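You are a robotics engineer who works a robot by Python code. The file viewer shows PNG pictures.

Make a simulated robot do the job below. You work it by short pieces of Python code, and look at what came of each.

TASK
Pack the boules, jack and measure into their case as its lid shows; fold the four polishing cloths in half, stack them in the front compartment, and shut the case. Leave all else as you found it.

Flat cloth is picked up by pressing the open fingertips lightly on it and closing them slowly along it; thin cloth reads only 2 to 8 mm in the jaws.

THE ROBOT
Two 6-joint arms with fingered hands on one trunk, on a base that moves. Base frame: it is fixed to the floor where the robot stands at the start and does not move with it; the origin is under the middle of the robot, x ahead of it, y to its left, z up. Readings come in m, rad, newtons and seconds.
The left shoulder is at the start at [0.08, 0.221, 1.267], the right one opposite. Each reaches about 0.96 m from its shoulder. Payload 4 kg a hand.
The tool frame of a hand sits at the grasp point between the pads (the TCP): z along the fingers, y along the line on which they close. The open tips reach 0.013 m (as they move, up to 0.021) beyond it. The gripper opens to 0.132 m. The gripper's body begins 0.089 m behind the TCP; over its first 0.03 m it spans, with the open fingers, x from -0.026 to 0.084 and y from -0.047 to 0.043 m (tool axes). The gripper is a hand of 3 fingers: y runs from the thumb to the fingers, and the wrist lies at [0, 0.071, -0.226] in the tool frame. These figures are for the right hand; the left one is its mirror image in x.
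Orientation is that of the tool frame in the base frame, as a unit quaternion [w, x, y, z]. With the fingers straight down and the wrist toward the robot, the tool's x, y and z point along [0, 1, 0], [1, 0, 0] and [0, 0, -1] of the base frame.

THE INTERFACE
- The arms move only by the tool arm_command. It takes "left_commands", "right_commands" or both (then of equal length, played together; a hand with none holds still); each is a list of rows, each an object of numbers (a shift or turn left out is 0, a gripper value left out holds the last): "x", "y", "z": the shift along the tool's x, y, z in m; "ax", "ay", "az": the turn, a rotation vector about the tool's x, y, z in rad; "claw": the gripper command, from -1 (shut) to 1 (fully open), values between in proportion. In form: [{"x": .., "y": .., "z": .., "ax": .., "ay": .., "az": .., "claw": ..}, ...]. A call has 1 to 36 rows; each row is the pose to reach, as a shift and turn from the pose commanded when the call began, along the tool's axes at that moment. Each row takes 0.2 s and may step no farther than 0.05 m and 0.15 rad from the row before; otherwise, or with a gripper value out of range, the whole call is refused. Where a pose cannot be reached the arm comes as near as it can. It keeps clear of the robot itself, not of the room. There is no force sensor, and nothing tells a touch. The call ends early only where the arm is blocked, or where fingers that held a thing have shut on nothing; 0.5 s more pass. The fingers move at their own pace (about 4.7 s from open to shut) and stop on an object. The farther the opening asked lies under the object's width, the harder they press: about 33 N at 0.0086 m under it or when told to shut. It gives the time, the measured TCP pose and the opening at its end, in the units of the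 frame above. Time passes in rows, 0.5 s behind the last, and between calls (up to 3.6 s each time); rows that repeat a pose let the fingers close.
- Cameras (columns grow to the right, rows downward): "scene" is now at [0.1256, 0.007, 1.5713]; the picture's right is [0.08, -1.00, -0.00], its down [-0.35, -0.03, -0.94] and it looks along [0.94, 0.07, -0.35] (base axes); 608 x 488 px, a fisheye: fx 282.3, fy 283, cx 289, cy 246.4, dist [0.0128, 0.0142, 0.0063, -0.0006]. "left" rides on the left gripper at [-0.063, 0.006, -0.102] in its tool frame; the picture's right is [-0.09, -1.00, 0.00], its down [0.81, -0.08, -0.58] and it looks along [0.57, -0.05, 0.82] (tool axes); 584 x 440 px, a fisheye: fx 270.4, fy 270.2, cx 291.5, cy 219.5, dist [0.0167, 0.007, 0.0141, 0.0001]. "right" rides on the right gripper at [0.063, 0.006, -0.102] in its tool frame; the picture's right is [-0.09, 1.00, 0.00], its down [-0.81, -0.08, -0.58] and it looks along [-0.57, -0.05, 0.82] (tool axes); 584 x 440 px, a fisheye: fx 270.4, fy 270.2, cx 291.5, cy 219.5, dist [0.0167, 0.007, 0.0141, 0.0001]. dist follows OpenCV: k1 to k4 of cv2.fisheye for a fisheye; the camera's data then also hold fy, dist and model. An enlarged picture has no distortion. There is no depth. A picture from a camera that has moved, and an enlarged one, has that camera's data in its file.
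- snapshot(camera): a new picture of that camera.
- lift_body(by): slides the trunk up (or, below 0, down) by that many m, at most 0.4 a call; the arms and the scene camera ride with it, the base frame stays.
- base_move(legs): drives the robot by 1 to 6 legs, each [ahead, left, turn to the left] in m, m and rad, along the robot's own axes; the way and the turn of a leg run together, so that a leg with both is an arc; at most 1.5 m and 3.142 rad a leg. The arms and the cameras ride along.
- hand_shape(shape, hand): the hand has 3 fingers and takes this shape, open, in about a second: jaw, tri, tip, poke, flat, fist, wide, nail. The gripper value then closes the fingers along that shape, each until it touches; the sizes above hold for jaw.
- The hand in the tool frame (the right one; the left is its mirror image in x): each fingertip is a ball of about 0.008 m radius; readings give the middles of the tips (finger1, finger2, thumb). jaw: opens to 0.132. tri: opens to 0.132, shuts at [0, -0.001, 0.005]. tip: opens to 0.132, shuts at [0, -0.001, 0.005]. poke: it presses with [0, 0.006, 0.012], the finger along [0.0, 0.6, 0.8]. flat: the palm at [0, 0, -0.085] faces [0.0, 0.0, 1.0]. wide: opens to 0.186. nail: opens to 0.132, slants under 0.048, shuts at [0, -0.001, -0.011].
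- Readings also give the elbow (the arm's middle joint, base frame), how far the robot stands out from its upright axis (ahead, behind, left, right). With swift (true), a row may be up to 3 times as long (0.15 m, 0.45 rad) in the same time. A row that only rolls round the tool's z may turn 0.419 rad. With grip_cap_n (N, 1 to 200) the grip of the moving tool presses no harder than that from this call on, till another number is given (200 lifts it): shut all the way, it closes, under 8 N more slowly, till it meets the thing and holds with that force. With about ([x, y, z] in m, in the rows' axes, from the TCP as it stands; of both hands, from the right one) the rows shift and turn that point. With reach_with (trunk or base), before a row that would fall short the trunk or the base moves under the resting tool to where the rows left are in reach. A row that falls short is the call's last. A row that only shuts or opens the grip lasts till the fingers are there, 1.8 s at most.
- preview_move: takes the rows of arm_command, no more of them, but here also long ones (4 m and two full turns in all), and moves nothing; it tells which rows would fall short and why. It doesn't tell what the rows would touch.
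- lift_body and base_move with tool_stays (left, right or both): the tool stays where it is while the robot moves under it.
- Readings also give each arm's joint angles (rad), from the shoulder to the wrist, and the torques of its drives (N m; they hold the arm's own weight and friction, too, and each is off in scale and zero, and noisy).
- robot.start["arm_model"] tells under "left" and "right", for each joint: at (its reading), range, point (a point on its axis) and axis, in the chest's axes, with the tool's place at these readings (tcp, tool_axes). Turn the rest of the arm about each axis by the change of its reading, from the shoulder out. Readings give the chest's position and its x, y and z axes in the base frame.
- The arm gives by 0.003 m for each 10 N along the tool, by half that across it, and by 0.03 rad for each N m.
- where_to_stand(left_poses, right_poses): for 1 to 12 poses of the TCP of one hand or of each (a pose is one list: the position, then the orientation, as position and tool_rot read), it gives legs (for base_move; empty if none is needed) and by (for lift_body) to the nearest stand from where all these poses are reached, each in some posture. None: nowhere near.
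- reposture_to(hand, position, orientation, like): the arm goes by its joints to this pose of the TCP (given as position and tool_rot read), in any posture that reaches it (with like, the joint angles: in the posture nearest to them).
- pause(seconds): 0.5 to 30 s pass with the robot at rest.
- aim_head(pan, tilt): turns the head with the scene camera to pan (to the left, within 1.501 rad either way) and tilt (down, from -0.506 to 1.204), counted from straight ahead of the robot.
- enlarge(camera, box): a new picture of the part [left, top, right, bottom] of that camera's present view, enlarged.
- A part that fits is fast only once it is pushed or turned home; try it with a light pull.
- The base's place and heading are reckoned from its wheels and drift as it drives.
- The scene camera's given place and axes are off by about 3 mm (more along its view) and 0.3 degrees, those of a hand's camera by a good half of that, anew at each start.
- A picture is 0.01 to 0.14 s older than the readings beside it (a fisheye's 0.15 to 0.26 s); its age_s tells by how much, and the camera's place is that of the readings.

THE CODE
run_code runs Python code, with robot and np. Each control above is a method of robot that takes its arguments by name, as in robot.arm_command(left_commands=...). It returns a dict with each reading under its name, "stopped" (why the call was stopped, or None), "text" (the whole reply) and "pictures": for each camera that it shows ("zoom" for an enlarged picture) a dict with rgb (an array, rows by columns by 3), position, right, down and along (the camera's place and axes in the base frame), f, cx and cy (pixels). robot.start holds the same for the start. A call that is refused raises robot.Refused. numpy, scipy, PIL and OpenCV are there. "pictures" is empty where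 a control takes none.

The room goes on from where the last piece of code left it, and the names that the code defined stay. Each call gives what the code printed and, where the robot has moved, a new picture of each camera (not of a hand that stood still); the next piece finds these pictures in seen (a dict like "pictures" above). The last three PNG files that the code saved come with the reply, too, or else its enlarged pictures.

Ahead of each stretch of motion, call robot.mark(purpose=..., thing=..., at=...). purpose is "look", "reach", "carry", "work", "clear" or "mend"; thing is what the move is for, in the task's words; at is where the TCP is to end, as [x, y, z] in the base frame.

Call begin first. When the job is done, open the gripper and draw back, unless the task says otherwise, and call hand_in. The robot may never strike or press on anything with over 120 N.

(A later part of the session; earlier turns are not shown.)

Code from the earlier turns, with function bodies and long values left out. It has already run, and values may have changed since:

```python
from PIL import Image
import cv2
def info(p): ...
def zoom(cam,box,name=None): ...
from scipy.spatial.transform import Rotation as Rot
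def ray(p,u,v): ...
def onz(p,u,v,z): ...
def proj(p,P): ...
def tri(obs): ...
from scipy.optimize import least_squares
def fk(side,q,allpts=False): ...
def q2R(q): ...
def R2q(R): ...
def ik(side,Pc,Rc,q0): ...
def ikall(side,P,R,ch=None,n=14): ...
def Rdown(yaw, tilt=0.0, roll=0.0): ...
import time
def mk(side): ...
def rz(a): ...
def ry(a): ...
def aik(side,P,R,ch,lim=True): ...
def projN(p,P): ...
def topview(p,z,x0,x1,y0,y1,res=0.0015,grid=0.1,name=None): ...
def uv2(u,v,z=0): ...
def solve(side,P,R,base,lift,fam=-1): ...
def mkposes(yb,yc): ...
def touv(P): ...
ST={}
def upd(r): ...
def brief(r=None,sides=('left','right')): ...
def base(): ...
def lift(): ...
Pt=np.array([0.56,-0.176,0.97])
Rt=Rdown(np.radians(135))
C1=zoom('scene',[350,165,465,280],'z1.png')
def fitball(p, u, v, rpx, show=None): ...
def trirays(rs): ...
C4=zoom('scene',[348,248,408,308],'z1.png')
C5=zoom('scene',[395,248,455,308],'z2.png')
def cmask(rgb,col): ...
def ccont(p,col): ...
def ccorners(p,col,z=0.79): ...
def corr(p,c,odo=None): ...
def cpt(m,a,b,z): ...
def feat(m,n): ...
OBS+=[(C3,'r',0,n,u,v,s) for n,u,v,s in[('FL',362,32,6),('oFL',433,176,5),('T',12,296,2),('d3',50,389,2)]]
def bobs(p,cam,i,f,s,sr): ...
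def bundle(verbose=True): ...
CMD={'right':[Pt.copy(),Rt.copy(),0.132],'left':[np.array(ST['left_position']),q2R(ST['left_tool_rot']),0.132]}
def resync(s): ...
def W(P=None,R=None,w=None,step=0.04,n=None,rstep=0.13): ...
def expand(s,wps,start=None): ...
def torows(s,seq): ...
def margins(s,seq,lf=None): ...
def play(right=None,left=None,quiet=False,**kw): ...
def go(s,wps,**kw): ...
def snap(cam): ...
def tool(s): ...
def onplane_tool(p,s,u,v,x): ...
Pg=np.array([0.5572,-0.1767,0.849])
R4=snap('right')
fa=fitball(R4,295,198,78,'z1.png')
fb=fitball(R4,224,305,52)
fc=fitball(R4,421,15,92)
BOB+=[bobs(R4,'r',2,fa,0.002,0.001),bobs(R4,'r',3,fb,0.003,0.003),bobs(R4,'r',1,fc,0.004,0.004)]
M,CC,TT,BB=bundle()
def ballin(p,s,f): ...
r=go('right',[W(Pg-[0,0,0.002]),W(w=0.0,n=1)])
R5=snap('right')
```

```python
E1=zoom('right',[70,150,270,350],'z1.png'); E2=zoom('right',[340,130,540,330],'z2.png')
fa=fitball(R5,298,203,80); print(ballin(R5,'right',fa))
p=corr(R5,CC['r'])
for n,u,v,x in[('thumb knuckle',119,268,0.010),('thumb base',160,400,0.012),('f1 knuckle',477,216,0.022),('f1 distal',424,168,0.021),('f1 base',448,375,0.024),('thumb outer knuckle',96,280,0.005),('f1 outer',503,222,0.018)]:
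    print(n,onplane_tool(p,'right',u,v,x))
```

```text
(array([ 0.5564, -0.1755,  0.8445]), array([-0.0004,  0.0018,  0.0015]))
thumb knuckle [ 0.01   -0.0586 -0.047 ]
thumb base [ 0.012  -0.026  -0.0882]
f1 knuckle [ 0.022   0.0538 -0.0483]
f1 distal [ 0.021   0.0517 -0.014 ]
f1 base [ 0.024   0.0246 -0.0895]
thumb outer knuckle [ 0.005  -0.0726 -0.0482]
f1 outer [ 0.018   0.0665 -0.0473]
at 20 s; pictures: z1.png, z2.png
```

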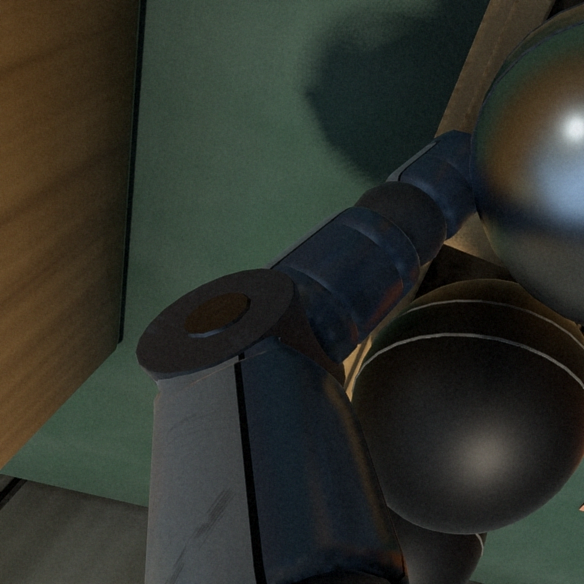

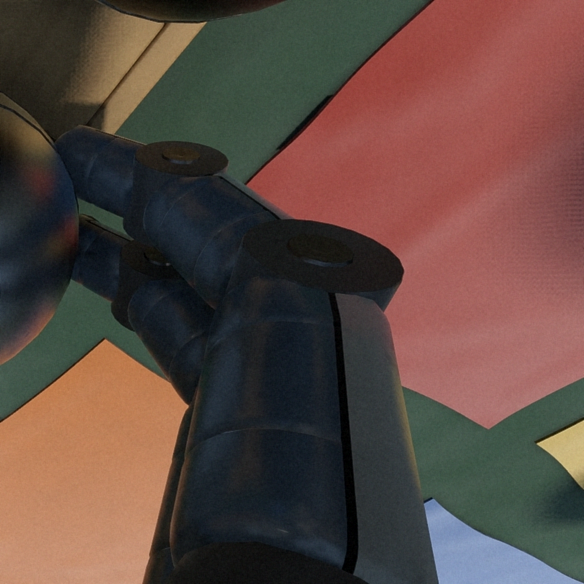

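```python
from scipy.optimize import minimize
def tocase(P): 
    d=(np.array(P)-[M['X0'],M['Y0'],0])@rz(M['th']); return d*np.array([-1,-1,1])
c1=corr(C1,CC['s'])
def onb(p,u,v,b):
    o,d=ray(p,u,v); a=tocase(o); e=tocase(o+d)-a; return a+e*(b-a[1])/e[1]
print('lid TL',onb(c1,77,134,-0.008),'TR',onb(c1,553,100,M['W']+0.008),'BL',onb(c1,7,476,-0.008),'BR',onb(c1,380,441,M['W']+0.008))
print('tab',onb(c1,287,95,M['W']/2-0.025),onb(c1,365,88,M['W']/2+0.025),onb(c1,281,121,M['W']/2-0.025))
def caps(a,b,r0,r1,n): return [np.r_[np.array(a)+(np.array(b)-np.array(a))*t,r0+(r1-r0)*t] for t in np.linspace(0,1,n)]
def handsph(w,side='right'):
    h=w/2+0.008; e=(w-0.063)/2; S=[]
    S+=caps((0,-h,0.004),(0,-0.058-0.12*e,-0.047),0.008,0.0115,9)+caps((0,-0.058-0.12*e,-0.047),(0,-0.026,-0.089),0.0115,0.013,6)
    for x in(0.012,-0.012):
        dj=(x,0.052+0.65*e,-0.014); kn=(x,0.054+0.15*e,-0.048)
        S+=caps((x,h,0.005),dj,0.008,0.0095,4)+caps(dj,kn,0.0095,0.0115,6)+caps(kn,(x,0.025,-0.089),0.0115,0.013,6)
    for x in np.linspace(-0.012,0.070,6):
        for y in np.linspace(-0.033,0.029,4):
            for z in(-0.103,-0.125): S.append([x,y,z,0.015])
    S+=caps((0,0,-0.14),(0,0.071,-0.226),0.045,0.055,4)
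    S=np.array(S)
    if side=='left': S[:,0]*=-1
    return S
def boxes():
    m=M; t=m['t']; p=m['p']; tw=0.008; W_,D=m['W'],m['D']; B=[]
    B+=[(-tw,0,-tw,W_+tw,0.7,m['zr']),(D,D+tw,-tw,W_+tw,0.7,m['zr']),(-tw,D+tw,-tw,0,0.7,m['zr']),(-tw,D+tw,W_,W_+tw,0.7,m['zr']),(0,D,0,W_,0.7,m['zf'])]
    for i in(1,2,3): B.append((0,m['am'],i*p-t,i*p,0.7,m['zd']))
    B+=[(p-t,p,0,3*p,0.7,m['zd']),(m['am']-t/2,m['am']+t/2,0,W_,0.7,m['zm']),(m['aj']-t/2,m['aj']+t/2,3*p,W_,0.7,m['zd'])]
    return np.array(B)
LID=dict(a=-0.012,z=0.892,ang=np.radians(12),L=0.325)
def envdist(Q,balls=(),lid=True):
    B=boxes(); lo=B[:,0::2]; hi=B[:,1::2]
    q=np.maximum(lo[None]-Q[:,None],Q[:,None]-hi[None]); d=(np.linalg.norm(np.maximum(q,0),axis=2)+np.minimum(q.max(2),0)).min(1)
    if lid:
        s,c=np.sin(LID['ang']),np.cos(LID['ang']); da=Q[:,0]-LID['a']; dz=Q[:,2]-LID['z']
        L=np.stack([da*c+dz*s,Q[:,1],-da*s+dz*c],1); q=np.maximum(np.array([-0.012,-0.008,0])-L,L-np.array([0,M['W']+0.008,LID['L']]))
        d=np.minimum(d,np.linalg.norm(np.maximum(q,0),axis=1)+np.minimum(q.max(1),0))
    for b in balls: d=np.minimum(d,np.linalg.norm(Q-b,axis=1)-M['rb'])
    return d
def clear(P,R,w,balls=(),side='right',lid=True):
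    S=handsph(w,side); return envdist(tocase(P+S[:,:3]@R.T),balls,lid)-S[:,3]
def cell(i,j): c=(M['p']-M['t'])/2; return np.array([c+i*M['p'],c+j*M['p'],M['zf']+M['rb']])
BT=np.array([0,0.001,0.002])
def Rlean(yaw,lx,ly): return Rot.from_rotvec([lx,ly,0]).as_matrix()@Rdown(yaw)
def planrel(i,j,balls,yaws=(100,130,150,165,-100,-130,-150),w=0.078,cl=0.003):
    c=cell(i,j); out=[]
    for y0 in yaws:
        def un(x):
            cb=c+x[:3]*0.01; R=Rlean(*x[3:]); return cb,cpt(M,*cb)-R@BT,R
        def cost(x): return (x[0]**2+x[1]**2)*0.5+x[2]+1.5*(x[4]**2+x[5]**2)
        def con(x):
            cb,P,R=un(x)
            return np.r_[(clear(P,R,w,balls)-cl)*100,(envdist(cb[None],balls)-M['rb']-0.0015)*100,max(solve('right',P,R,base(),lift())[1],-1)-0.12,max(solve('right',P+[0,0,0.09],R,base(),lift())[1],-1)-0.08,x[2]-0.3]
        s=minimize(cost,[0.5*(i==0),0.5*(j==0),2,np.radians(y0),0,0],method='SLSQP',constraints=dict(type='ineq',fun=con),options=dict(maxiter=80),bounds=[(-2,2),(-2,2),(0,6),(None,None),(-.6,.6),(-.6,.6)])
        if con(s.x).min()>-0.02: out.append((s.fun,s.x,*un(s.x)))
    out.sort(key=lambda a:a[0])
    for o in out[:5]: print((i,j),'cost %.2f'%o[0],'off cm',np.round(o[1][:3],2),'yaw,lx,ly',np.round(np.degrees(o[1][3:]),0))
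    return out
t0=time.time(); o=planrel(0,0,[]); print(time.time()-t0)
```

```text
lid TL [-0.0705 -0.008   1.21  ] TR [-0.069   0.3149  1.2077] BL [-0.0154 -0.008   0.8918] BR [-0.0122  0.3149  0.8932]
tab [-0.0756  0.1285  1.2241] [-0.0732  0.1785  1.2269] [-0.0697  0.1285  1.2078]
(0, 0) cost 1.64 off cm [0.87 0.74 0.93] yaw,lx,ly [-127.    8.   -7.]
(0, 0) cost 1.64 off cm [0.88 0.73 0.93] yaw,lx,ly [-127.    8.   -8.]
(0, 0) cost 2.42 off cm [0.99 0.99 1.08] yaw,lx,ly [150.  26. -11.]
(0, 0) cost 3.58 off cm [0.   0.   3.04] yaw,lx,ly [180.  -0. -34.]
3.5635645389556885
at 20 s; pictures: none, as the robot has not moved
```

```python
LID['ang']=np.radians(10); LID['a']=-0.013
order=[(0,0),(0,1),(0,2),(1,0),(1,1),(1,2)]; PL={}
for k,(i,j) in enumerate(order):
    PL[(i,j)]=planrel(i,j,[cell(*c) for c in order[:k]],yaws=(105,130,150,-127))
print()
_=planrel(0,1,[],yaws=(105,130)); _=planrel(0,2,[],yaws=(105,130)); _=planrel(1,0,[],yaws=(150,165))
```

```text
(0, 0) cost 2.42 off cm [0.99 0.99 1.08] yaw,lx,ly [150.  26. -11.]
(0, 0) cost 3.66 off cm [1.13 0.12 2.52] yaw,lx,ly [178.   0. -33.]
(0, 1) cost 0.42 off cm [0.27 0.2  0.3 ] yaw,lx,ly [136.   9.  -8.]
(0, 1) cost 0.42 off cm [0.27 0.2  0.3 ] yaw,lx,ly [136.   9.  -8.]
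(0, 1) cost 0.45 off cm [ 0.01 -0.01  0.3 ] yaw,lx,ly [-112.   -7.  -17.]
(0, 1) cost 0.74 off cm [-0.    0.61  0.51] yaw,lx,ly [100.   9.   2.]
(0, 2) cost 0.42 off cm [0.27 0.2  0.3 ] yaw,lx,ly [136.   9.  -8.]
(0, 2) cost 0.42 off cm [0.27 0.2  0.3 ] yaw,lx,ly [136.   9.  -8.]
(0, 2) cost 0.45 off cm [ 0.01 -0.01  0.3 ] yaw,lx,ly [-112.   -7.  -17.]
(0, 2) cost 0.74 off cm [-0.    0.61  0.51] yaw,lx,ly [100.   9.   2.]
(1, 0) cost 0.93 off cm [-0.08  0.38  0.59] yaw,lx,ly [-131.    9.   22.]
(1, 0) cost 1.52 off cm [-0.06  0.9   0.97] yaw,lx,ly [154.  17.   5.]
(1, 1) cost 0.70 off cm [ 0.11 -0.22  0.55] yaw,lx,ly [145.  -4.  16.]
(1, 1) cost 0.70 off cm [ 0.11 -0.22  0.55] yaw,lx,ly [145.  -4.  16.]
(1, 1) cost 0.70 off cm [0.11 0.22 0.55] yaw,lx,ly [-126.   -1.   16.]
(1, 1) cost 0.74 off cm [0.   0.61 0.51] yaw,lx,ly [100.   9.   2.]
(1, 2) cost 0.70 off cm [0.11 0.22 0.55] yaw,lx,ly [-126.   -1.   16.]
(1, 2) cost 0.74 off cm [0.   0.61 0.51] yaw,lx,ly [100.   9.   2.]
(1, 2) cost 0.76 off cm [ 0.03 -0.19  0.64] yaw,lx,ly [142.  -3.  14.]
(1, 2) cost 0.76 off cm [ 0.03 -0.19  0.64] yaw,lx,ly [142.  -3.  14.]

(0, 1) cost 0.30 off cm [-0.  -0.   0.3] yaw,lx,ly [105.   0.   0.]
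(0, 1) cost 0.30 off cm [-0.  -0.   0.3] yaw,lx,ly [123.   0.   0.]
(0, 2) cost 0.30 off cm [-0.  -0.   0.3] yaw,lx,ly [105.   0.   0.]
(0, 2) cost 0.30 off cm [-0.  -0.   0.3] yaw,lx,ly [123.   0.   0.]
(1, 0) cost 1.52 off cm [-0.06  0.9   0.97] yaw,lx,ly [154.  17.   5.]
(1, 0) cost 1.52 off cm [-0.06  0.9   0.97] yaw,lx,ly [154.  17.   5.]
at 20 s; pictures: none, as the robot has not moved
```

```python
def smooth(s,pts,R1=None,w=None,rad=0.05,vmax=0.045,v0=0.015,v1=0.012,acc=0.012,rspan=(0.1,0.9),start=None,rstep=0.12):
    """rounded polyline from the commanded pose through pts, eased at both ends"""
    P0,R0_,w0=start or CMD[s]; pts=[np.array(P0,float)]+[np.array(p,float) for p in pts]; R1=R0_ if R1 is None else R1; w=w0 if w is None else w
    C=[pts[0]]
    for i in range(1,len(pts)-1):
        a,b,c=pts[i-1:i+2]; la,lc=np.linalg.norm(a-b),np.linalg.norm(c-b)
        ra=min(rad,la*(0.5 if i>1 else 0.8)); rc=min(rad,lc*(0.5 if i<len(pts)-2 else 0.8))
        A=b+(a-b)/la*ra; Cc=b+(c-b)/lc*rc
        for t in np.linspace(0,1,12): C.append((1-t)**2*A+2*t*(1-t)*b+t*t*Cc)
    C.append(pts[-1]); C=np.array(C); S=np.r_[0,np.cumsum(np.linalg.norm(np.diff(C,axis=0),axis=1))]; L=S[-1]
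    rv=Rot.from_matrix(R0_.T@R1).as_rotvec(); ang=np.linalg.norm(rv)
    ss=np.linspace(0,L,400); fr_=np.clip((ss/L-rspan[0])/(rspan[1]-rspan[0]),0,1); fr_=0.5*fr_+0.5*(3*fr_**2-2*fr_**3)
    v=np.minimum(vmax,np.minimum(np.sqrt(v0**2+2*acc*ss),np.sqrt(v1**2+2*acc*(L-ss))))
    dt=np.maximum(np.diff(ss)/((v[1:]+v[:-1])/2),np.diff(fr_)*ang/rstep); T=np.r_[0,np.cumsum(dt)]; n=int(np.ceil(T[-1]))
    out=[]
    for t in np.linspace(0,T[-1],n+1)[1:]:
        sx=np.interp(t,T,ss); P=np.array([np.interp(sx,S,C[:,k]) for k in range(3)])
        out.append((P,R0_@Rot.from_rotvec(rv*np.interp(t,T,fr_)).as_matrix(),w))
    return out
def chk(seq,balls=(),w=None,held=False,side='right'):
    cl=[clear(P,R,w or ww,balls,side).min() for P,R,ww in seq]
    s='rows %d  min clearance %.4f (row %d)  ik margin %.2f'%(len(seq),min(cl),int(np.argmin(cl)),margins(side,seq).min())
    if held: s+='  ball %.4f'%min(envdist(tocase(P+R@BT)[None],balls)[0]-M['rb'] for P,R,_ in seq)
    print(s)
_,_,cb,Prel,Rrel=PL[(0,0)][0]
P0=CMD['right'][0]
Pab=Prel+[0,0,0.075]
seq=smooth('right',[[P0[0],P0[1],0.96],[Pab[0],Pab[1],0.96],Pab],Rrel,rspan=(0.15,0.9))
chk(seq,w=0.063,held=True); print(Prel,Pab)
robot.mark(purpose="carry", thing="silver boule", at=Prel.tolist())
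r=play(right=seq); print(r['right_fingertips'],r['right_joint torques'])
R6=snap('right'); S6=snap('scene')
```

```text
rows 10  min clearance 0.0271 (row 9)  ik margin 0.23  ball 0.0277
[ 0.737  -0.3303  0.8558] [ 0.737  -0.3303  0.9308]
right t 22.5 pos [0.7366, -0.331, 0.931] err mm [-0.4 -0.7  0.2] ang [-0.002 -0.001  0.001] w 0.0629 q [0.447, 0.042, 0.0, 1.761, 0.26, -1.072, -2.772] chest z 1.4669
[[0.0118, 0.0404, 0.0053], [-0.0121, 0.0409, 0.0054], [-0.0001, -0.039, 0.0033]] [2.1, 13.16, 1.58, 11.32, 1.12, 0.85, 0.59]
at 23 s; pictures: scene, right
```

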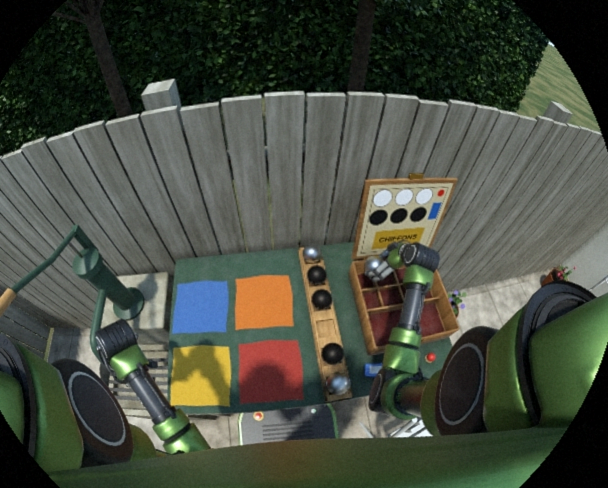

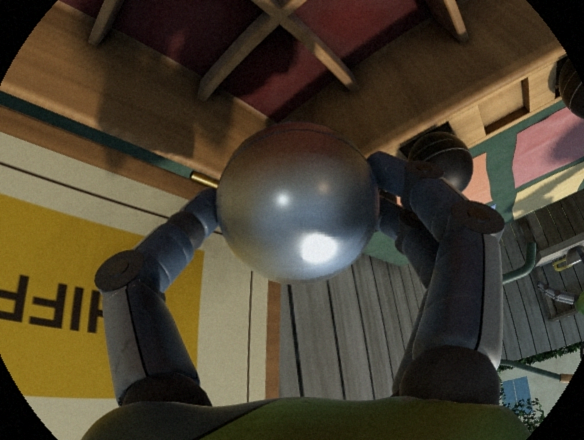

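```python
def drawcase(p,cam,name,gain=1.0,scale=1):
    q=corr(p,CC[cam]); I=np.clip(p['rgb'].astype(float)*gain,0,255).astype(np.uint8); I=cv2.resize(I,None,fx=scale,fy=scale,interpolation=cv2.INTER_CUBIC) if scale!=1 else I.copy()
    for a0,a1,b0,b1,z0,z1 in boxes():
        cs=[(a0,b0),(a0,b1),(a1,b1),(a1,b0),(a0,b0)]
        for (a,b),(c,d) in zip(cs[:-1],cs[1:]):
            for t in np.linspace(0,1,max(2,int(np.hypot(c-a,d-b)/0.004))):
                X=cpt(M,a+(c-a)*t,b+(d-b)*t,z1)
                if (X-q['position'])@q['along']<0.01: continue
                u,v=(proj(q,X)+0.5)*scale-0.5
                if abs(u)<5000 and abs(v)<5000: cv2.circle(I,(int(round(u)),int(round(v))),1,(0,255,255) if z1>M['zf'] else (255,0,255),-1)
    Image.fromarray(I).save(name)
F1=zoom('right',[170,0,390,135]); Image.fromarray(np.clip(F1['rgb']*1.8,0,255).astype(np.uint8)).save('z1.png'); drawcase(F1,'r','z2.png',1.8)
drawcase(R6,'r','z3.png',1.5,2)
fa=fitball(R6,298,203,80); print(ballin(R6,'right',fa))
```

```text
(array([ 0.7357, -0.3292,  0.929 ]), array([-0.    ,  0.0015,  0.0024]))
at 23 s; pictures: z1.png, z2.png, z3.png
```

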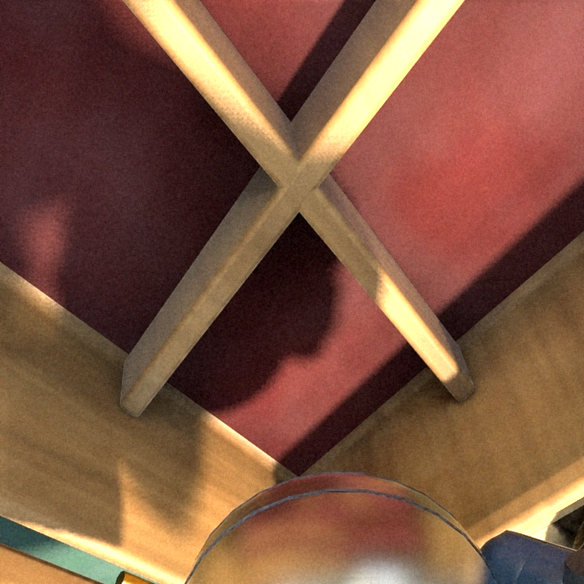

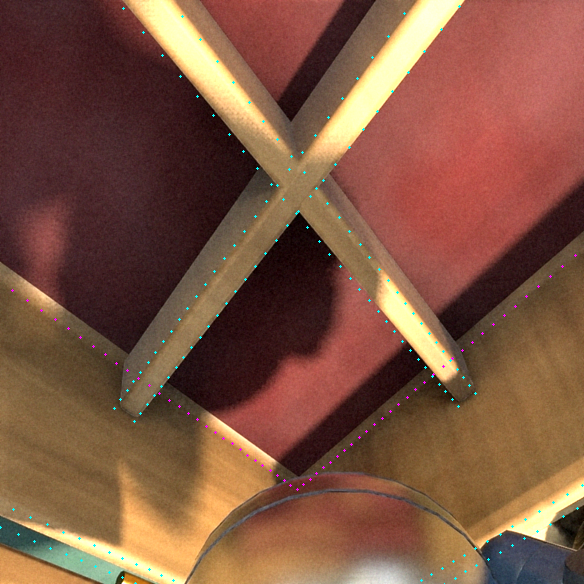

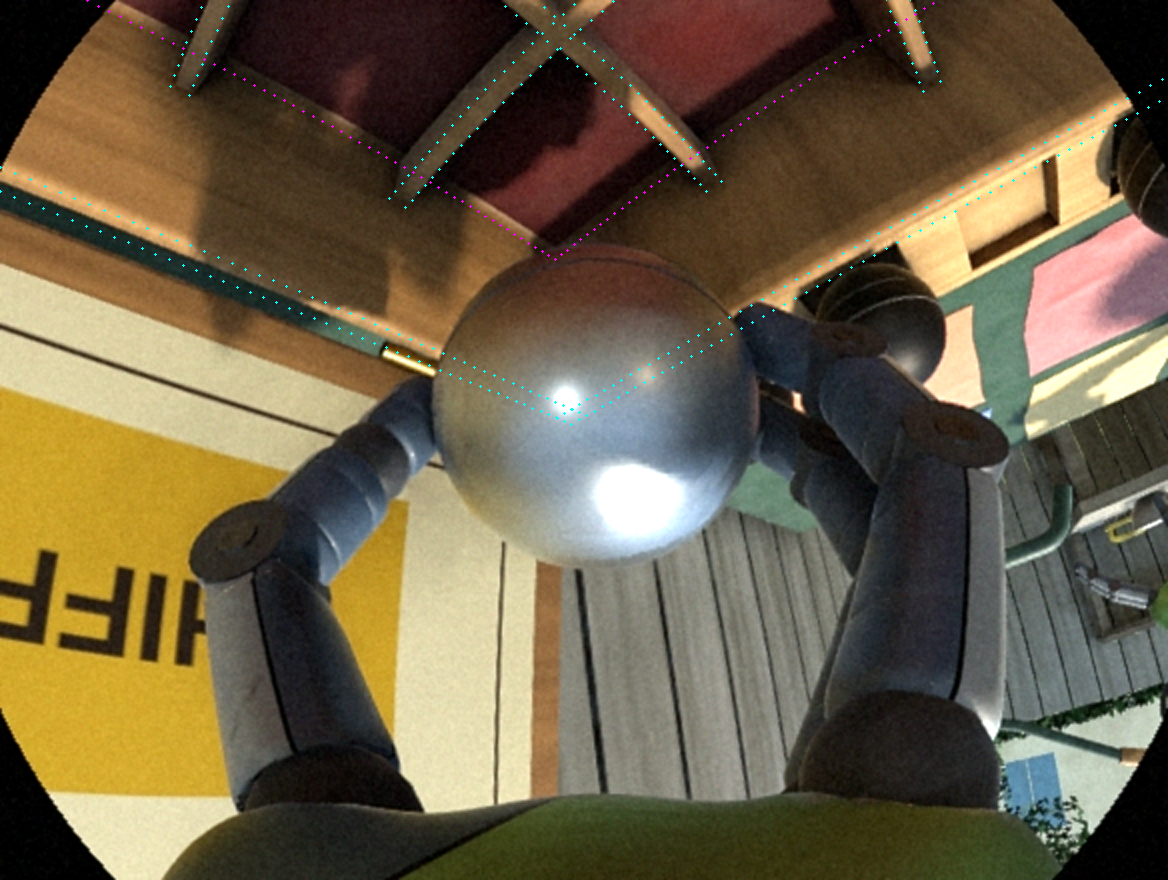

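```python
_feat=feat
def feat(m,n):
    p,t=m['p'],m['t']
    if n=='rL': return cpt(m,p-t/2,0,m['zd'])
    if n=='mL': return cpt(m,m['am'],0,m['zm'])
    return _feat(m,n)
OBS+=[(F1,'r',0,'x1',297,183,3),(F1,'r',0,'d1',129,412,3),(F1,'r',0,'rL',464,396,3),(R6,'r',0,'d2',92.5,44,1.5),(R6,'r',0,'mL',464,40,1.5)]
M,CC,TT,BB=bundle()
o=planrel(0,0,[],yaws=(150,))
_,_,cb,Prel,Rrel=o[0]
seq=smooth('right',[Prel],Rrel,vmax=0.02,v0=0.012,v1=0.004,acc=0.004); chk(seq,w=0.063,held=True)
r=play(right=seq); print(r['right_joint torques'])
R7=snap('right'); drawcase(R7,'r','z3.png',1.5,2)
```

```text
{'X0': (0.7761, 0.0011), 'Y0': (-0.2723, 0.0013), 'th': (0.1699, 0.0035), 'p': (0.0848, 0.0004), 't': (0.0071, 0.0008), 'W': (0.3063, 0.0014), 'D': (0.3057, 0.0013), 'zf': (0.8066, 0.0016), 'zd': (0.8295, 0.0014), 'zm': (0.8435, 0.0018), 'zr': (0.8873, 0.0018), 'aj': (0.0544, 0.0012), 'am': (0.1657, 0.0009), 'tw': (0.0058, 0.0018), 'zt': (0.7994, 0.0022), 'zb': (0.8423, 0.0017), 'rb': (0.0361, 0.0002)}
{'s': array([ 0.0014,  0.0023,  0.0025, -0.0015,  0.0002,  0.0027]), 'r': array([-0.0012,  0.0006,  0.0009,  0.003 , -0.0001, -0.0006]), 'l': array([ 0., -0., -0., -0., -0., -0.])} [ 0.0009  0.001  -0.0004]
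[[ 0.3688 -0.2101]
 [ 0.4636 -0.1938]
 [ 0.5575 -0.1763]
 [ 0.651  -0.16  ]
 [ 0.7435 -0.143 ]
 [ 0.8395 -0.1242]]
rms 0.6650084683509334 big [(60, -3.3), (63, 2.3)]
(0, 0) cost 2.48 off cm [1.01 1.01 1.1 ] yaw,lx,ly [150.  26. -11.]
rows 6  min clearance 0.0043 (row 5)  ik margin 0.15  ball 0.0015
right t 24.2 pos [0.7369, -0.3304, 0.856] err mm [ 0.2 -0.2  0.7] ang [-0.002  0.002  0.001] w 0.0629 q [0.445, 0.04, 0.0, 1.545, 0.3, -0.86, -2.841] chest z 1.467
[2.27, 13.61, 1.44, 11.09, 0.87, 0.81, 0.52]
at 24 s; pictures: scene, right, z3.png
```

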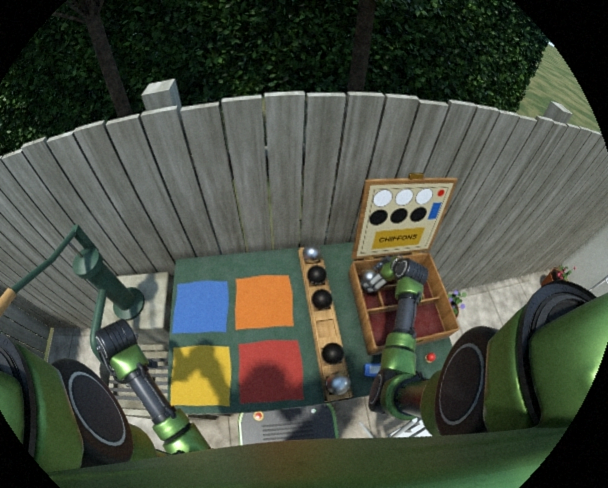

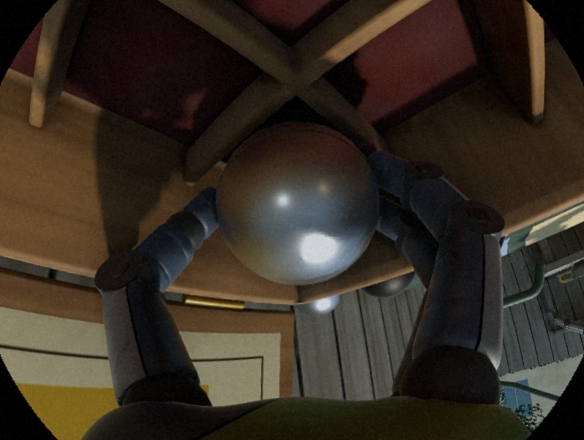

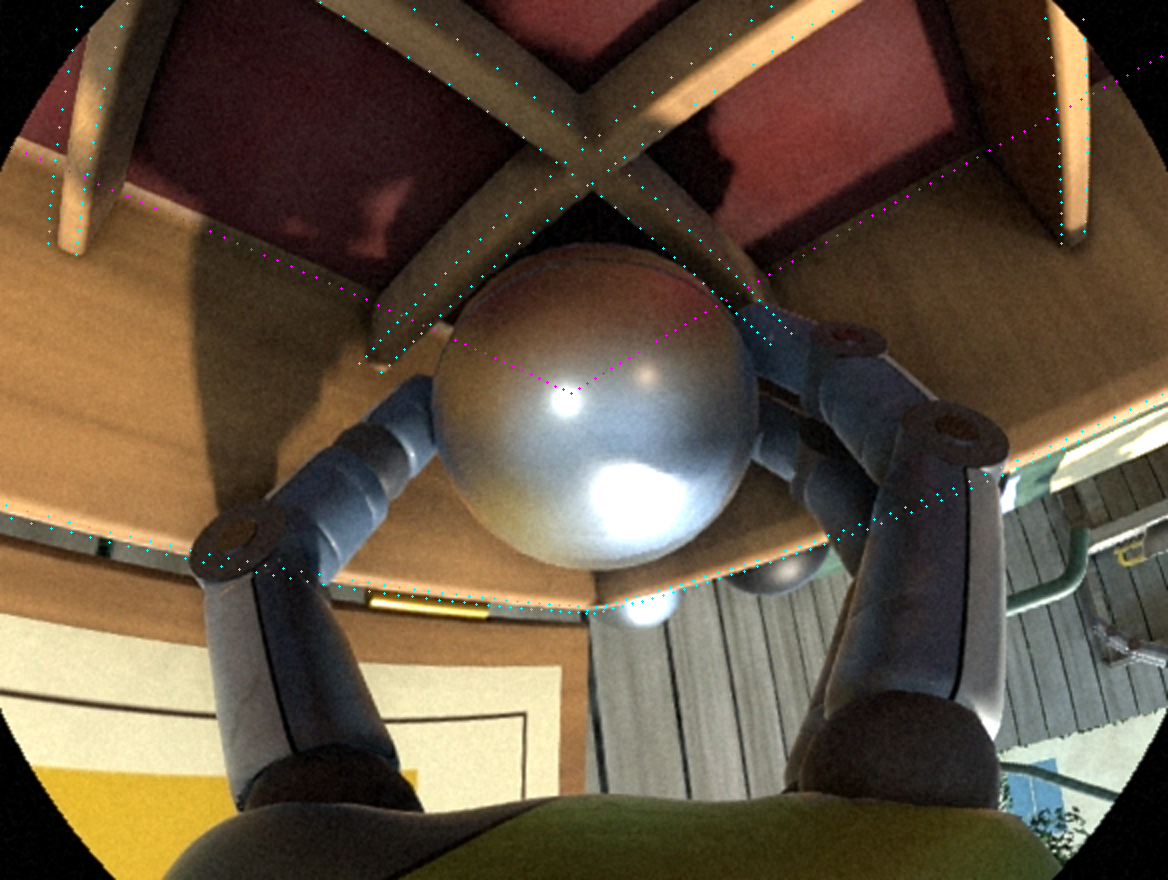

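```python
robot.mark(purpose="clear", thing="silver boule", at=Prel.tolist())
r=go('right',[W(w=0.076,n=1)])
R8=snap('right'); Image.fromarray(R8['rgb']).save('z1.png')
for k in range(6):
    print(k,[round(float(solve('right',[*BB[k],z],Rdown(np.radians(y)),base(),lift())[1]),2) for y in(125,135,145) for z in(0.846,0.95)])
```

```text
right t 25.4 pos [0.7369, -0.3306, 0.8562] err mm [ 0.2 -0.4  0.9] ang [-0.002  0.002  0.001] w 0.0762 q [0.445, 0.04, 0.0, 1.543, 0.3, -0.859, -2.841] chest z 1.467
0 [0.24, 0.01, 0.35, 0.12, 0.44, 0.12]
1 [0.38, 0.15, 0.5, 0.25, 0.53, 0.23]
2 [0.44, 0.21, 0.56, 0.32, 0.68, 0.41]
3 [0.5, 0.27, 0.61, 0.37, 0.72, 0.47]
4 [0.6, 0.36, 0.7, 0.46, 0.8, 0.55]
5 [0.57, 0.51, 0.69, 0.6, 0.78, 0.69]
at 25 s; pictures: scene, right, z1.png
```

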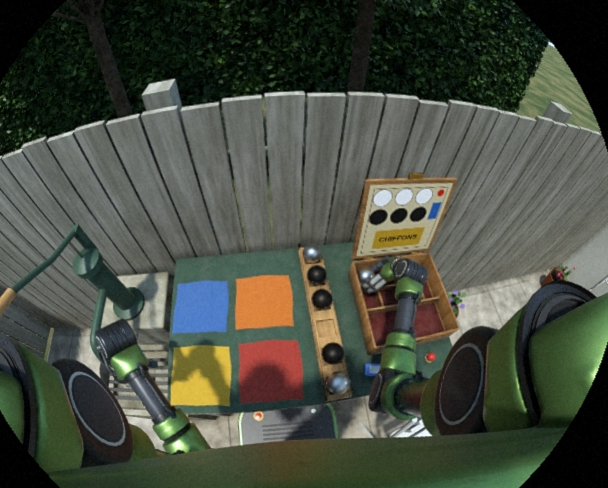

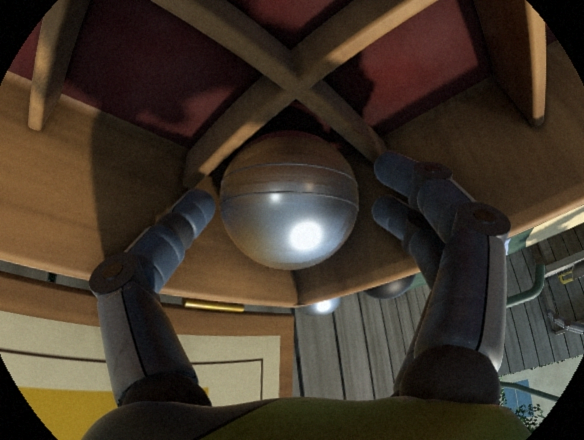

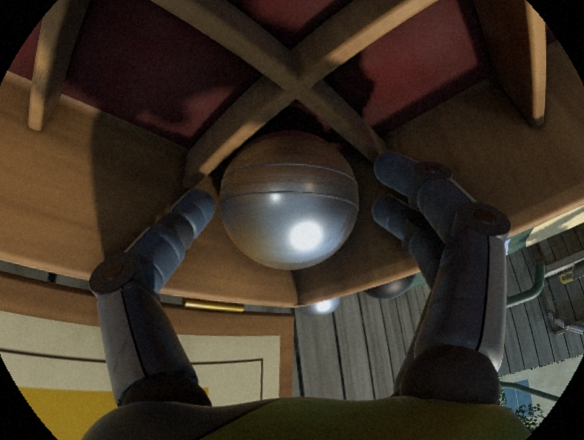

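```python
IN=[cell(0,0)]
def railballs(skip): return [tocase([*BB[k],M['zb']]) for k in RAIL if k!=skip]
RAIL=[0,1,3,4,5]
def setw(seq,w,i0=0): return [(P,R,w if i>=i0 else ww) for i,(P,R,ww) in enumerate(seq)]
def toball(k,via=(),yaw=135,zc=0.95,name='boule'):
    Pg=np.array([*BB[k],M['zb']+0.004]); P0,R0_,w0=CMD['right']
    up=P0+np.array([0,0,zc-P0[2]])-R0_[:,2]*[1,1,0]*0.03
    seq=smooth('right',[up,*via,[Pg[0],Pg[1],zc],Pg],Rdown(np.radians(yaw)),rspan=(0.18,0.8),v1=0.008,v0=0.012)
    i0=next(i for i,(P,_,_) in enumerate(seq) if P[2]>0.905); seq=setw(seq,0.098,i0+1)
    chk(seq[1:],IN+railballs(k)); return seq,Pg
seq,Pg=toball(5,via=[[0.76,-0.19,0.955]])
robot.mark(purpose="reach", thing="silver boule", at=Pg.tolist())
r=play(right=seq)
def seeball(k):
    p=snap('right'); u,v=proj(corr(p,CC['r']),[*BB[k],M['zb']]); f=fitball(p,u,v,79,'z1.png'); X,T=ballin(p,'right',f); print('ball',X,'in tool',T); return X,T
X,T=seeball(5)
```

```text
rows 11  min clearance -0.0057 (row 4)  ik margin 0.18
right t 28.5 pos [0.8396, -0.124, 0.8465] err mm [0.1 0.2 0.2] ang [-0.001  0.002 -0.003] w 0.0977 q [-0.216, 0.609, 0.0, 0.754, -0.7, -1.145, -1.761] chest z 1.467
ball [ 0.8382 -0.1243  0.844 ] in tool [0.0012 0.0007 0.0025]
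at 29 s; pictures: scene, right, z1.png
```

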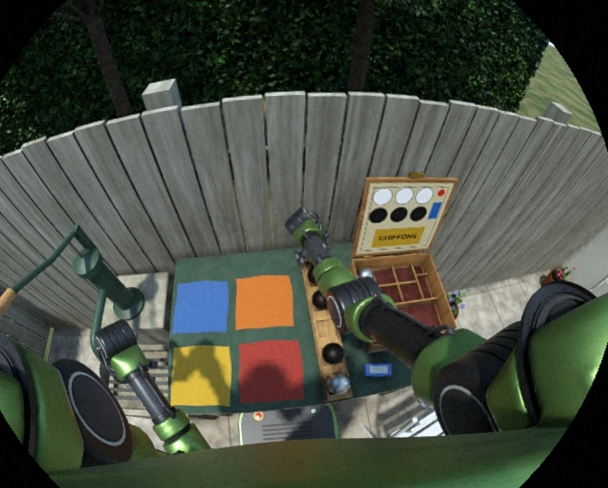

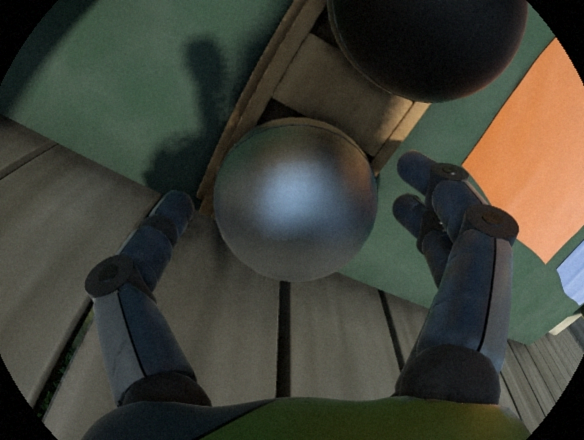

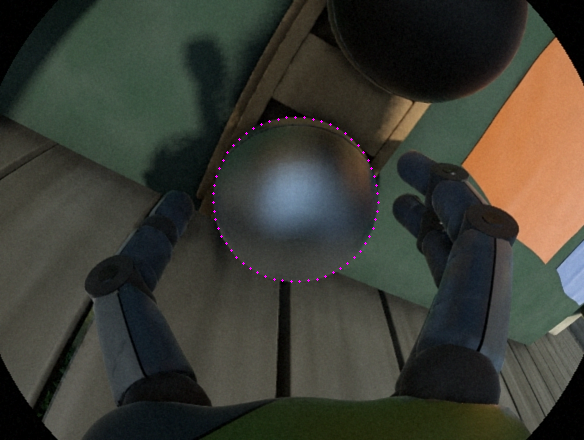

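```python
G1=zoom('scene',[350,165,465,280],'z1.png'); print(info(G1))
Image.fromarray(((G1['rgb'].astype(int)+C1['rgb'])//2).astype(np.uint8)).save('z2.png')
drawcase(zoom('scene',[345,245,465,365]),'s','z3.png')
for i,(P,R,w) in enumerate(seq):
    c=clear(P,R,w,IN); j=np.argmin(c); print(i,P,round(c[j],4),handsph(w)[j],round(clear(P,R,w,IN,lid=False).min(),4))
```

```text
{'position': [0.2467, -0.0669, 1.7204], 'right': [0.0547, -0.9985, 0.0006], 'down': [-0.8128, -0.0449, -0.5808], 'along': [0.58, 0.0313, -0.814], 'f': 1181.3, 'cx': -259.8, 'cy': 423.3, 'age_s': 0.198}
0 [ 0.7357 -0.3325  0.8722] 0.0048 [ 0.     -0.0524 -0.0215  0.0097] 0.0048
1 [ 0.7342 -0.3364  0.9   ] 0.0086 [ 0.    -0.046  0.004  0.008] 0.0086
2 [ 0.7343 -0.3297  0.9374] 0.0256 [ 0.    -0.046  0.004  0.008] 0.0379
3 [ 0.7411 -0.2911  0.9517] 0.008 [ 0.    -0.057  0.004  0.008] 0.0492
4 [ 0.749  -0.2487  0.9531] -0.0043 [ 0.    -0.057  0.004  0.008] 0.0517
5 [ 0.7605 -0.2076  0.954 ] -0.0057 [ 0.     -0.0601 -0.047   0.0115] 0.0599
6 [ 0.7841 -0.1718  0.9534] 0.0289 [ 0.0372 -0.033  -0.103   0.015 ] 0.0847
7 [ 0.8162 -0.1435  0.9489] 0.0296 [ 0.07  -0.033 -0.103  0.015] 0.1157
8 [ 0.8377 -0.1256  0.9189] 0.0438 [ 0.07  -0.033 -0.103  0.015] 0.1309
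9 [ 0.8395 -0.1242  0.8838] 0.0451 [ 0.07  -0.033 -0.125  0.015] 0.1083
10 [ 0.8395 -0.1242  0.8595] 0.0455 [ 0.07  -0.033 -0.125  0.015] 0.0897
11 [ 0.8395 -0.1242  0.8463] 0.0458 [ 0.07  -0.033 -0.125  0.015] 0.0807
at 29 s; pictures: z1.png, z2.png, z3.png
```

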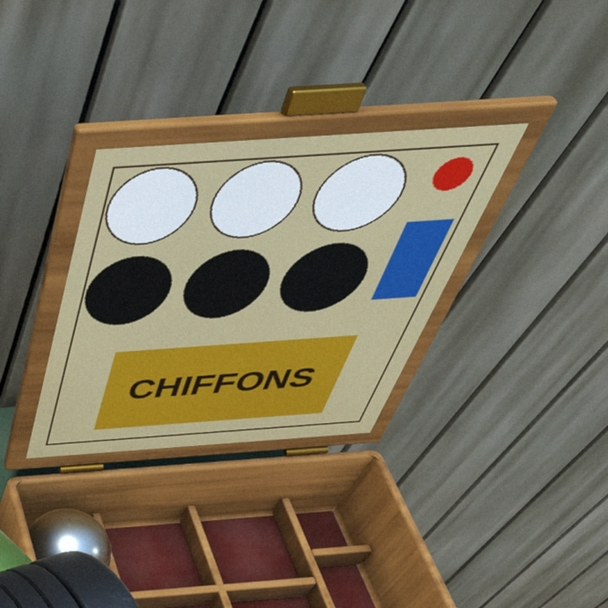

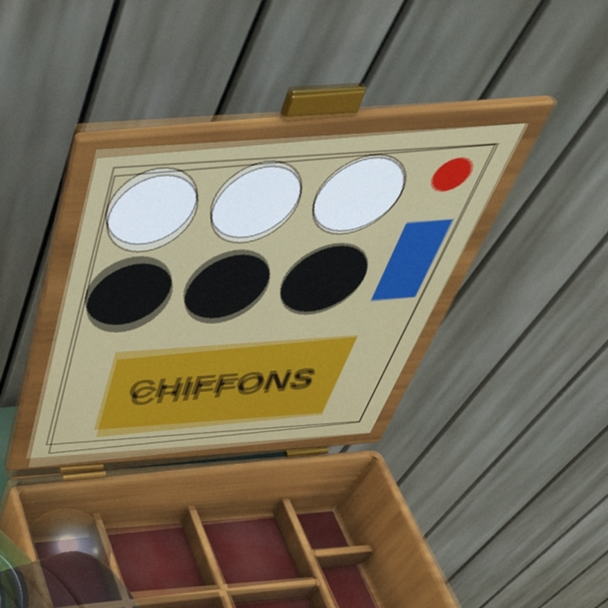

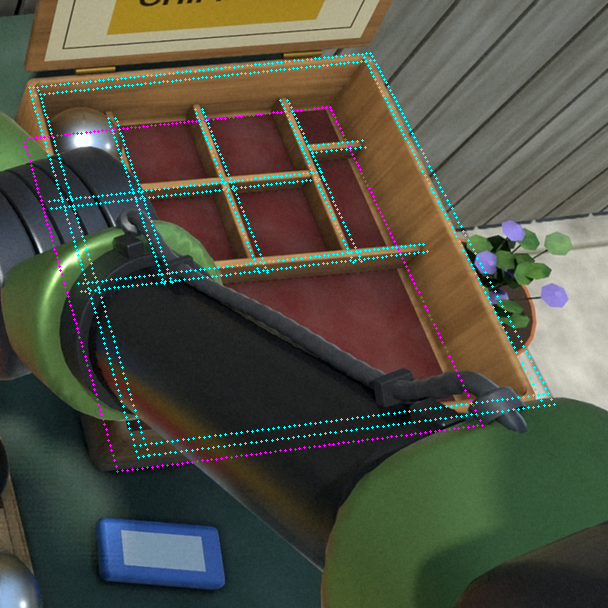

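```python
def chk(seq,balls=(),w=None,held=False,side='right',need=0.002,lid=True):
    dense=[]
    for (P0,R0_,w0),(P1,R1,w1) in zip(seq[:-1],seq[1:]): dense+=[(P0,R0_,w0),((P0+P1)/2,R0_,max(w0,w1))]
    dense.append(seq[-1])
    cl=[clear(P,R,w or ww,balls,side,lid).min() for P,R,ww in dense]; mg=margins(side,seq).min()
    s='rows %d  min clearance %.4f (row %.1f)  ik margin %.2f'%(len(seq),min(cl),np.argmin(cl)/2,mg); b=1
    if held: b=min(envdist(tocase(P+R@BT)[None],balls)[0]-M['rb'] for P,R,_ in dense); s+='  ball %.4f'%b
    print(s); assert min(cl)>=need and mg>0.02 and b>0, 'path check failed'
H1=zoom('scene',[395,248,455,308],'z2.png'); H2=zoom('scene',[348,248,408,308],'z1.png'); H3=zoom('scene',[345,305,465,365],'z3.png')
```

```text
at 29 s; pictures: z2.png, z1.png, z3.png
```

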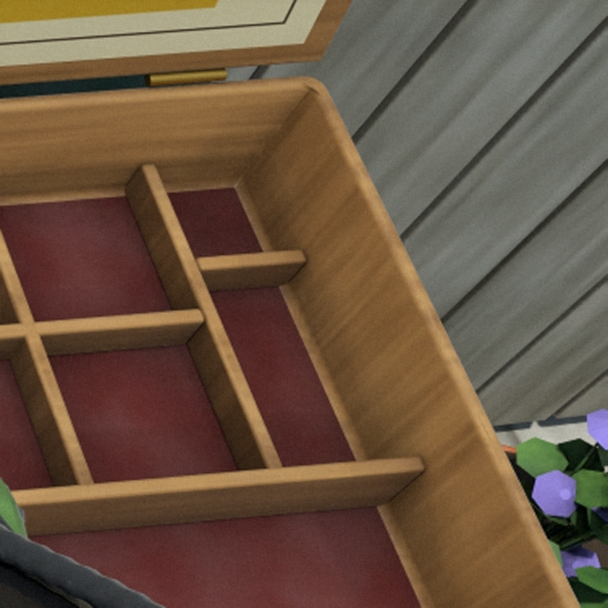

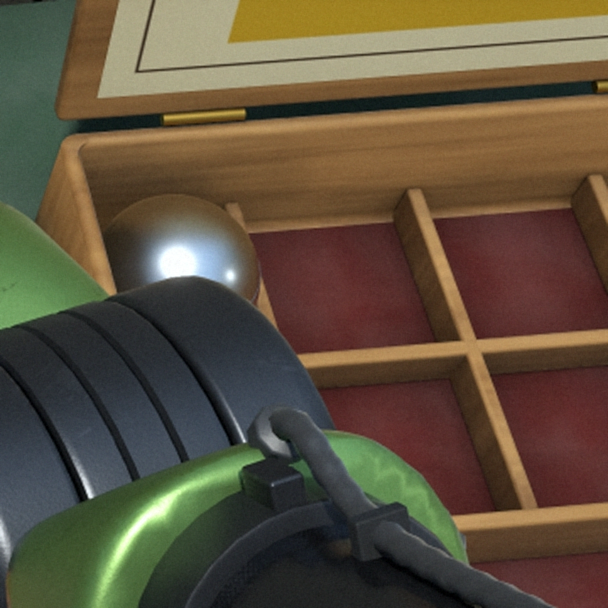

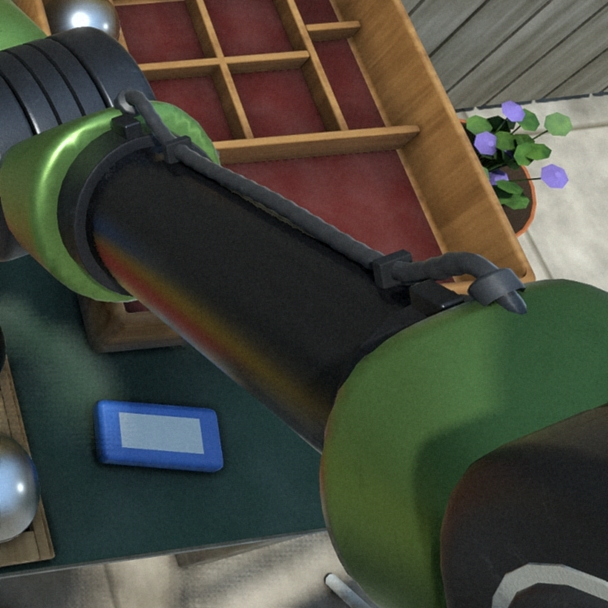

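```python
def refit(obs):
    def F(x):
        m=dict(M); m.update(X0=x[0],Y0=x[1],th=x[2]); return np.concatenate([(proj(corr(p,CC[c]),feat(m,n))-[u,v]) for p,c,n,u,v in obs])
    s=least_squares(F,[M['X0'],M['Y0'],M['th']],x_scale=0.001); print(s.x,np.round(s.fun,1)); M.update(X0=s.x[0],Y0=s.x[1],th=s.x[2])
M0=dict(M)
refit([(C4,'s','BL',80,149),(C4,'s','d1',231,204),(C4,'s','d2',414,189),(C4,'s','d3',595,175),(C4,'s','x2',469,347),(C5,'s','d3',149,165),(C5,'s','x2',29,329),(C5,'s','jR',303,254),(C5,'s','BR',311,91),(C5,'s','mR',422,463)])
o=planrel(0,1,IN,yaws=(130,),cl=0.0035); _,_,cb,Prel,Rrel=o[0]
robot.mark(purpose="reach", thing="silver boule", at=Pg.tolist())
r=go('right',[W(w=0.0,n=1)]); RAIL.remove(5)
P0=CMD['right'][0]; Pab=Prel+[0,0,0.07]
seq=smooth('right',[[P0[0]-0.005,P0[1],0.95],cpt(M,0.085,-0.07,0.955),cpt(M,0.075,0.09,0.955),Pab],Rrel,rspan=(0.2,0.9))
chk(seq[1:],IN+railballs(-1),w=0.063,held=True,need=0.012)
robot.mark(purpose="carry", thing="silver boule", at=Prel.tolist())
r=play(right=seq); R6=snap('right'); drawcase(R6,'r','z3.png',1.5,2)
```

```text
[ 0.7848 -0.2705  0.1409] [ 0.4 -0.6  0.7 -0.6 -0.5  0.2 -1.2  0.1  1.9  0.5 -1.9 -0.1  0.3  1.1  1.1  0.8  0.7 -1.9 -1.5  0.5]
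(0, 1) cost 0.45 off cm [0.33 0.27 0.3 ] yaw,lx,ly [134.   9.  -8.]
right t 30.6 pos [0.8398, -0.1244, 0.8457] err mm [ 0.3 -0.2 -0.6] ang [-0.001  0.002 -0.003] w 0.0627 q [-0.216, 0.607, 0.0, 0.754, -0.702, -1.145, -1.759] chest z 1.4669
rows 12  min clearance 0.0235 (row 11.0)  ik margin 0.51  ball 0.0147
right t 33.7 pos [0.7615, -0.4032, 0.9178] err mm [ 0.2 -0.7  0.2] ang [-0.006 -0.001 -0.004] w 0.0627 q [0.396, 0.157, 0.0, 1.637, -0.227, -1.124, -2.477] chest z 1.4669
at 34 s; pictures: scene, right, z3.png
```

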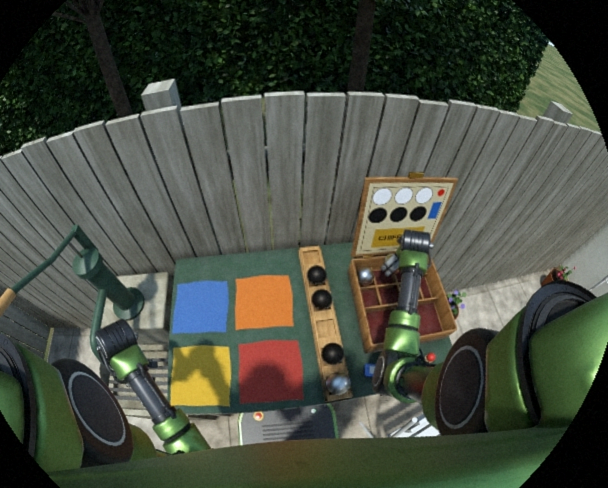

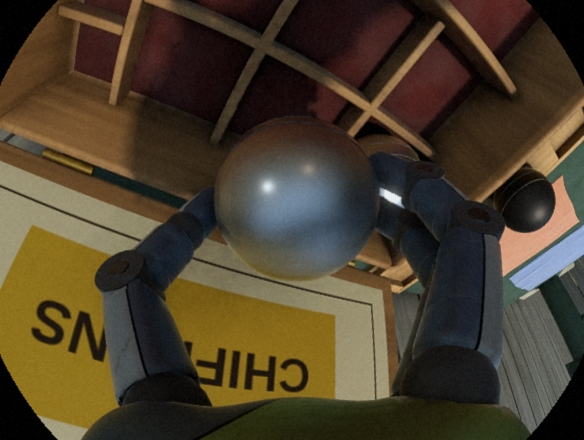

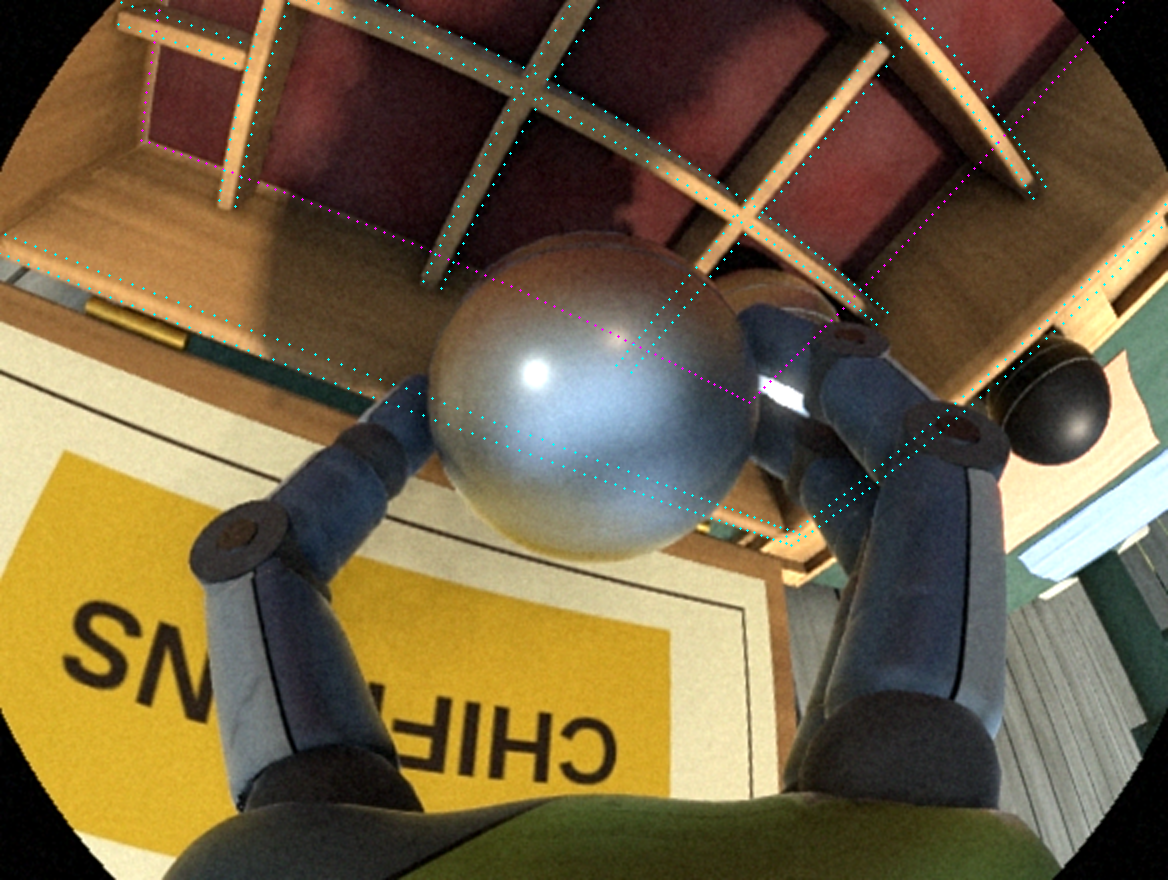

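```python
def setdown(Prel,Rrel,ij,thing):
    seq=smooth('right',[Prel],Rrel,vmax=0.02,v0=0.012,v1=0.004,acc=0.004); chk(seq,IN,w=0.063,held=True)
    r=play(right=seq)
    robot.mark(purpose="clear", thing=thing, at=Prel.tolist())
    r=go('right',[W(w=0.076,n=1)]); IN.append(cell(*ij))
    p=snap('right'); Image.fromarray(np.clip(p['rgb']*1.4,0,255).astype(np.uint8)).save('z2.png')
setdown(Prel,Rrel,(0,1),'silver boule')
def toball(k,via=(),yaw=135,zc=0.95):
    Pg=np.array([*BB[k],M['zb']+0.004]); P0,R0_,w0=CMD['right']
    up=P0+np.array([0,0,zc-P0[2]])-R0_[:,2]*[1,1,0]*0.03
    seq=smooth('right',[up,*via,[Pg[0],Pg[1],zc-0.01],Pg],Rdown(np.radians(yaw)),rspan=(0.18,0.8),v1=0.008,v0=0.012)
    i0=next(i for i,(P,_,_) in enumerate(seq) if P[2]>0.905); seq=setw(seq,0.098,i0+2)
    chk(seq[:3],IN[:-1]+railballs(k),need=0.001); chk(seq[2:],IN+railballs(k),need=0.008); return seq,Pg
seq,Pg=toball(0)
robot.mark(purpose="reach", thing="silver boule", at=Pg.tolist())
r=play(right=seq); X,T=seeball(0)
```

```text
rows 6  min clearance 0.0041 (row 5.0)  ik margin 0.54  ball 0.0030
right t 35.4 pos [0.7623, -0.4027, 0.8489] err mm [ 1.  -0.2  1.3] ang [-0.004 -0.001 -0.002] w 0.0627 q [0.394, 0.157, 0.0, 1.436, -0.26, -0.929, -2.416] chest z 1.467
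right t 37.1 pos [0.7609, -0.4027, 0.8483] err mm [-0.4 -0.2  0.7] ang [-0.006  0.001 -0.001] w 0.0804 q [0.394, 0.157, 0.0, 1.435, -0.26, -0.929, -2.417] chest z 1.467
rows 3  min clearance 0.0056 (row 0.0)  ik margin 0.51
rows 14  min clearance 0.0343 (row 13.0)  ik margin 0.17
right t 41.8 pos [0.3685, -0.21, 0.8461] err mm [-0.3  0.1 -0.2] ang [ 0.003 -0.001  0.001] w 0.1 q [-0.939, -0.653, 0.0, 2.117, -0.667, -1.684, -1.262] chest z 1.467
ball [ 0.3711 -0.211   0.8434] in tool [-0.0012 -0.0025  0.0027]
at 42 s; pictures: scene, right, z2.png, z1.png
```

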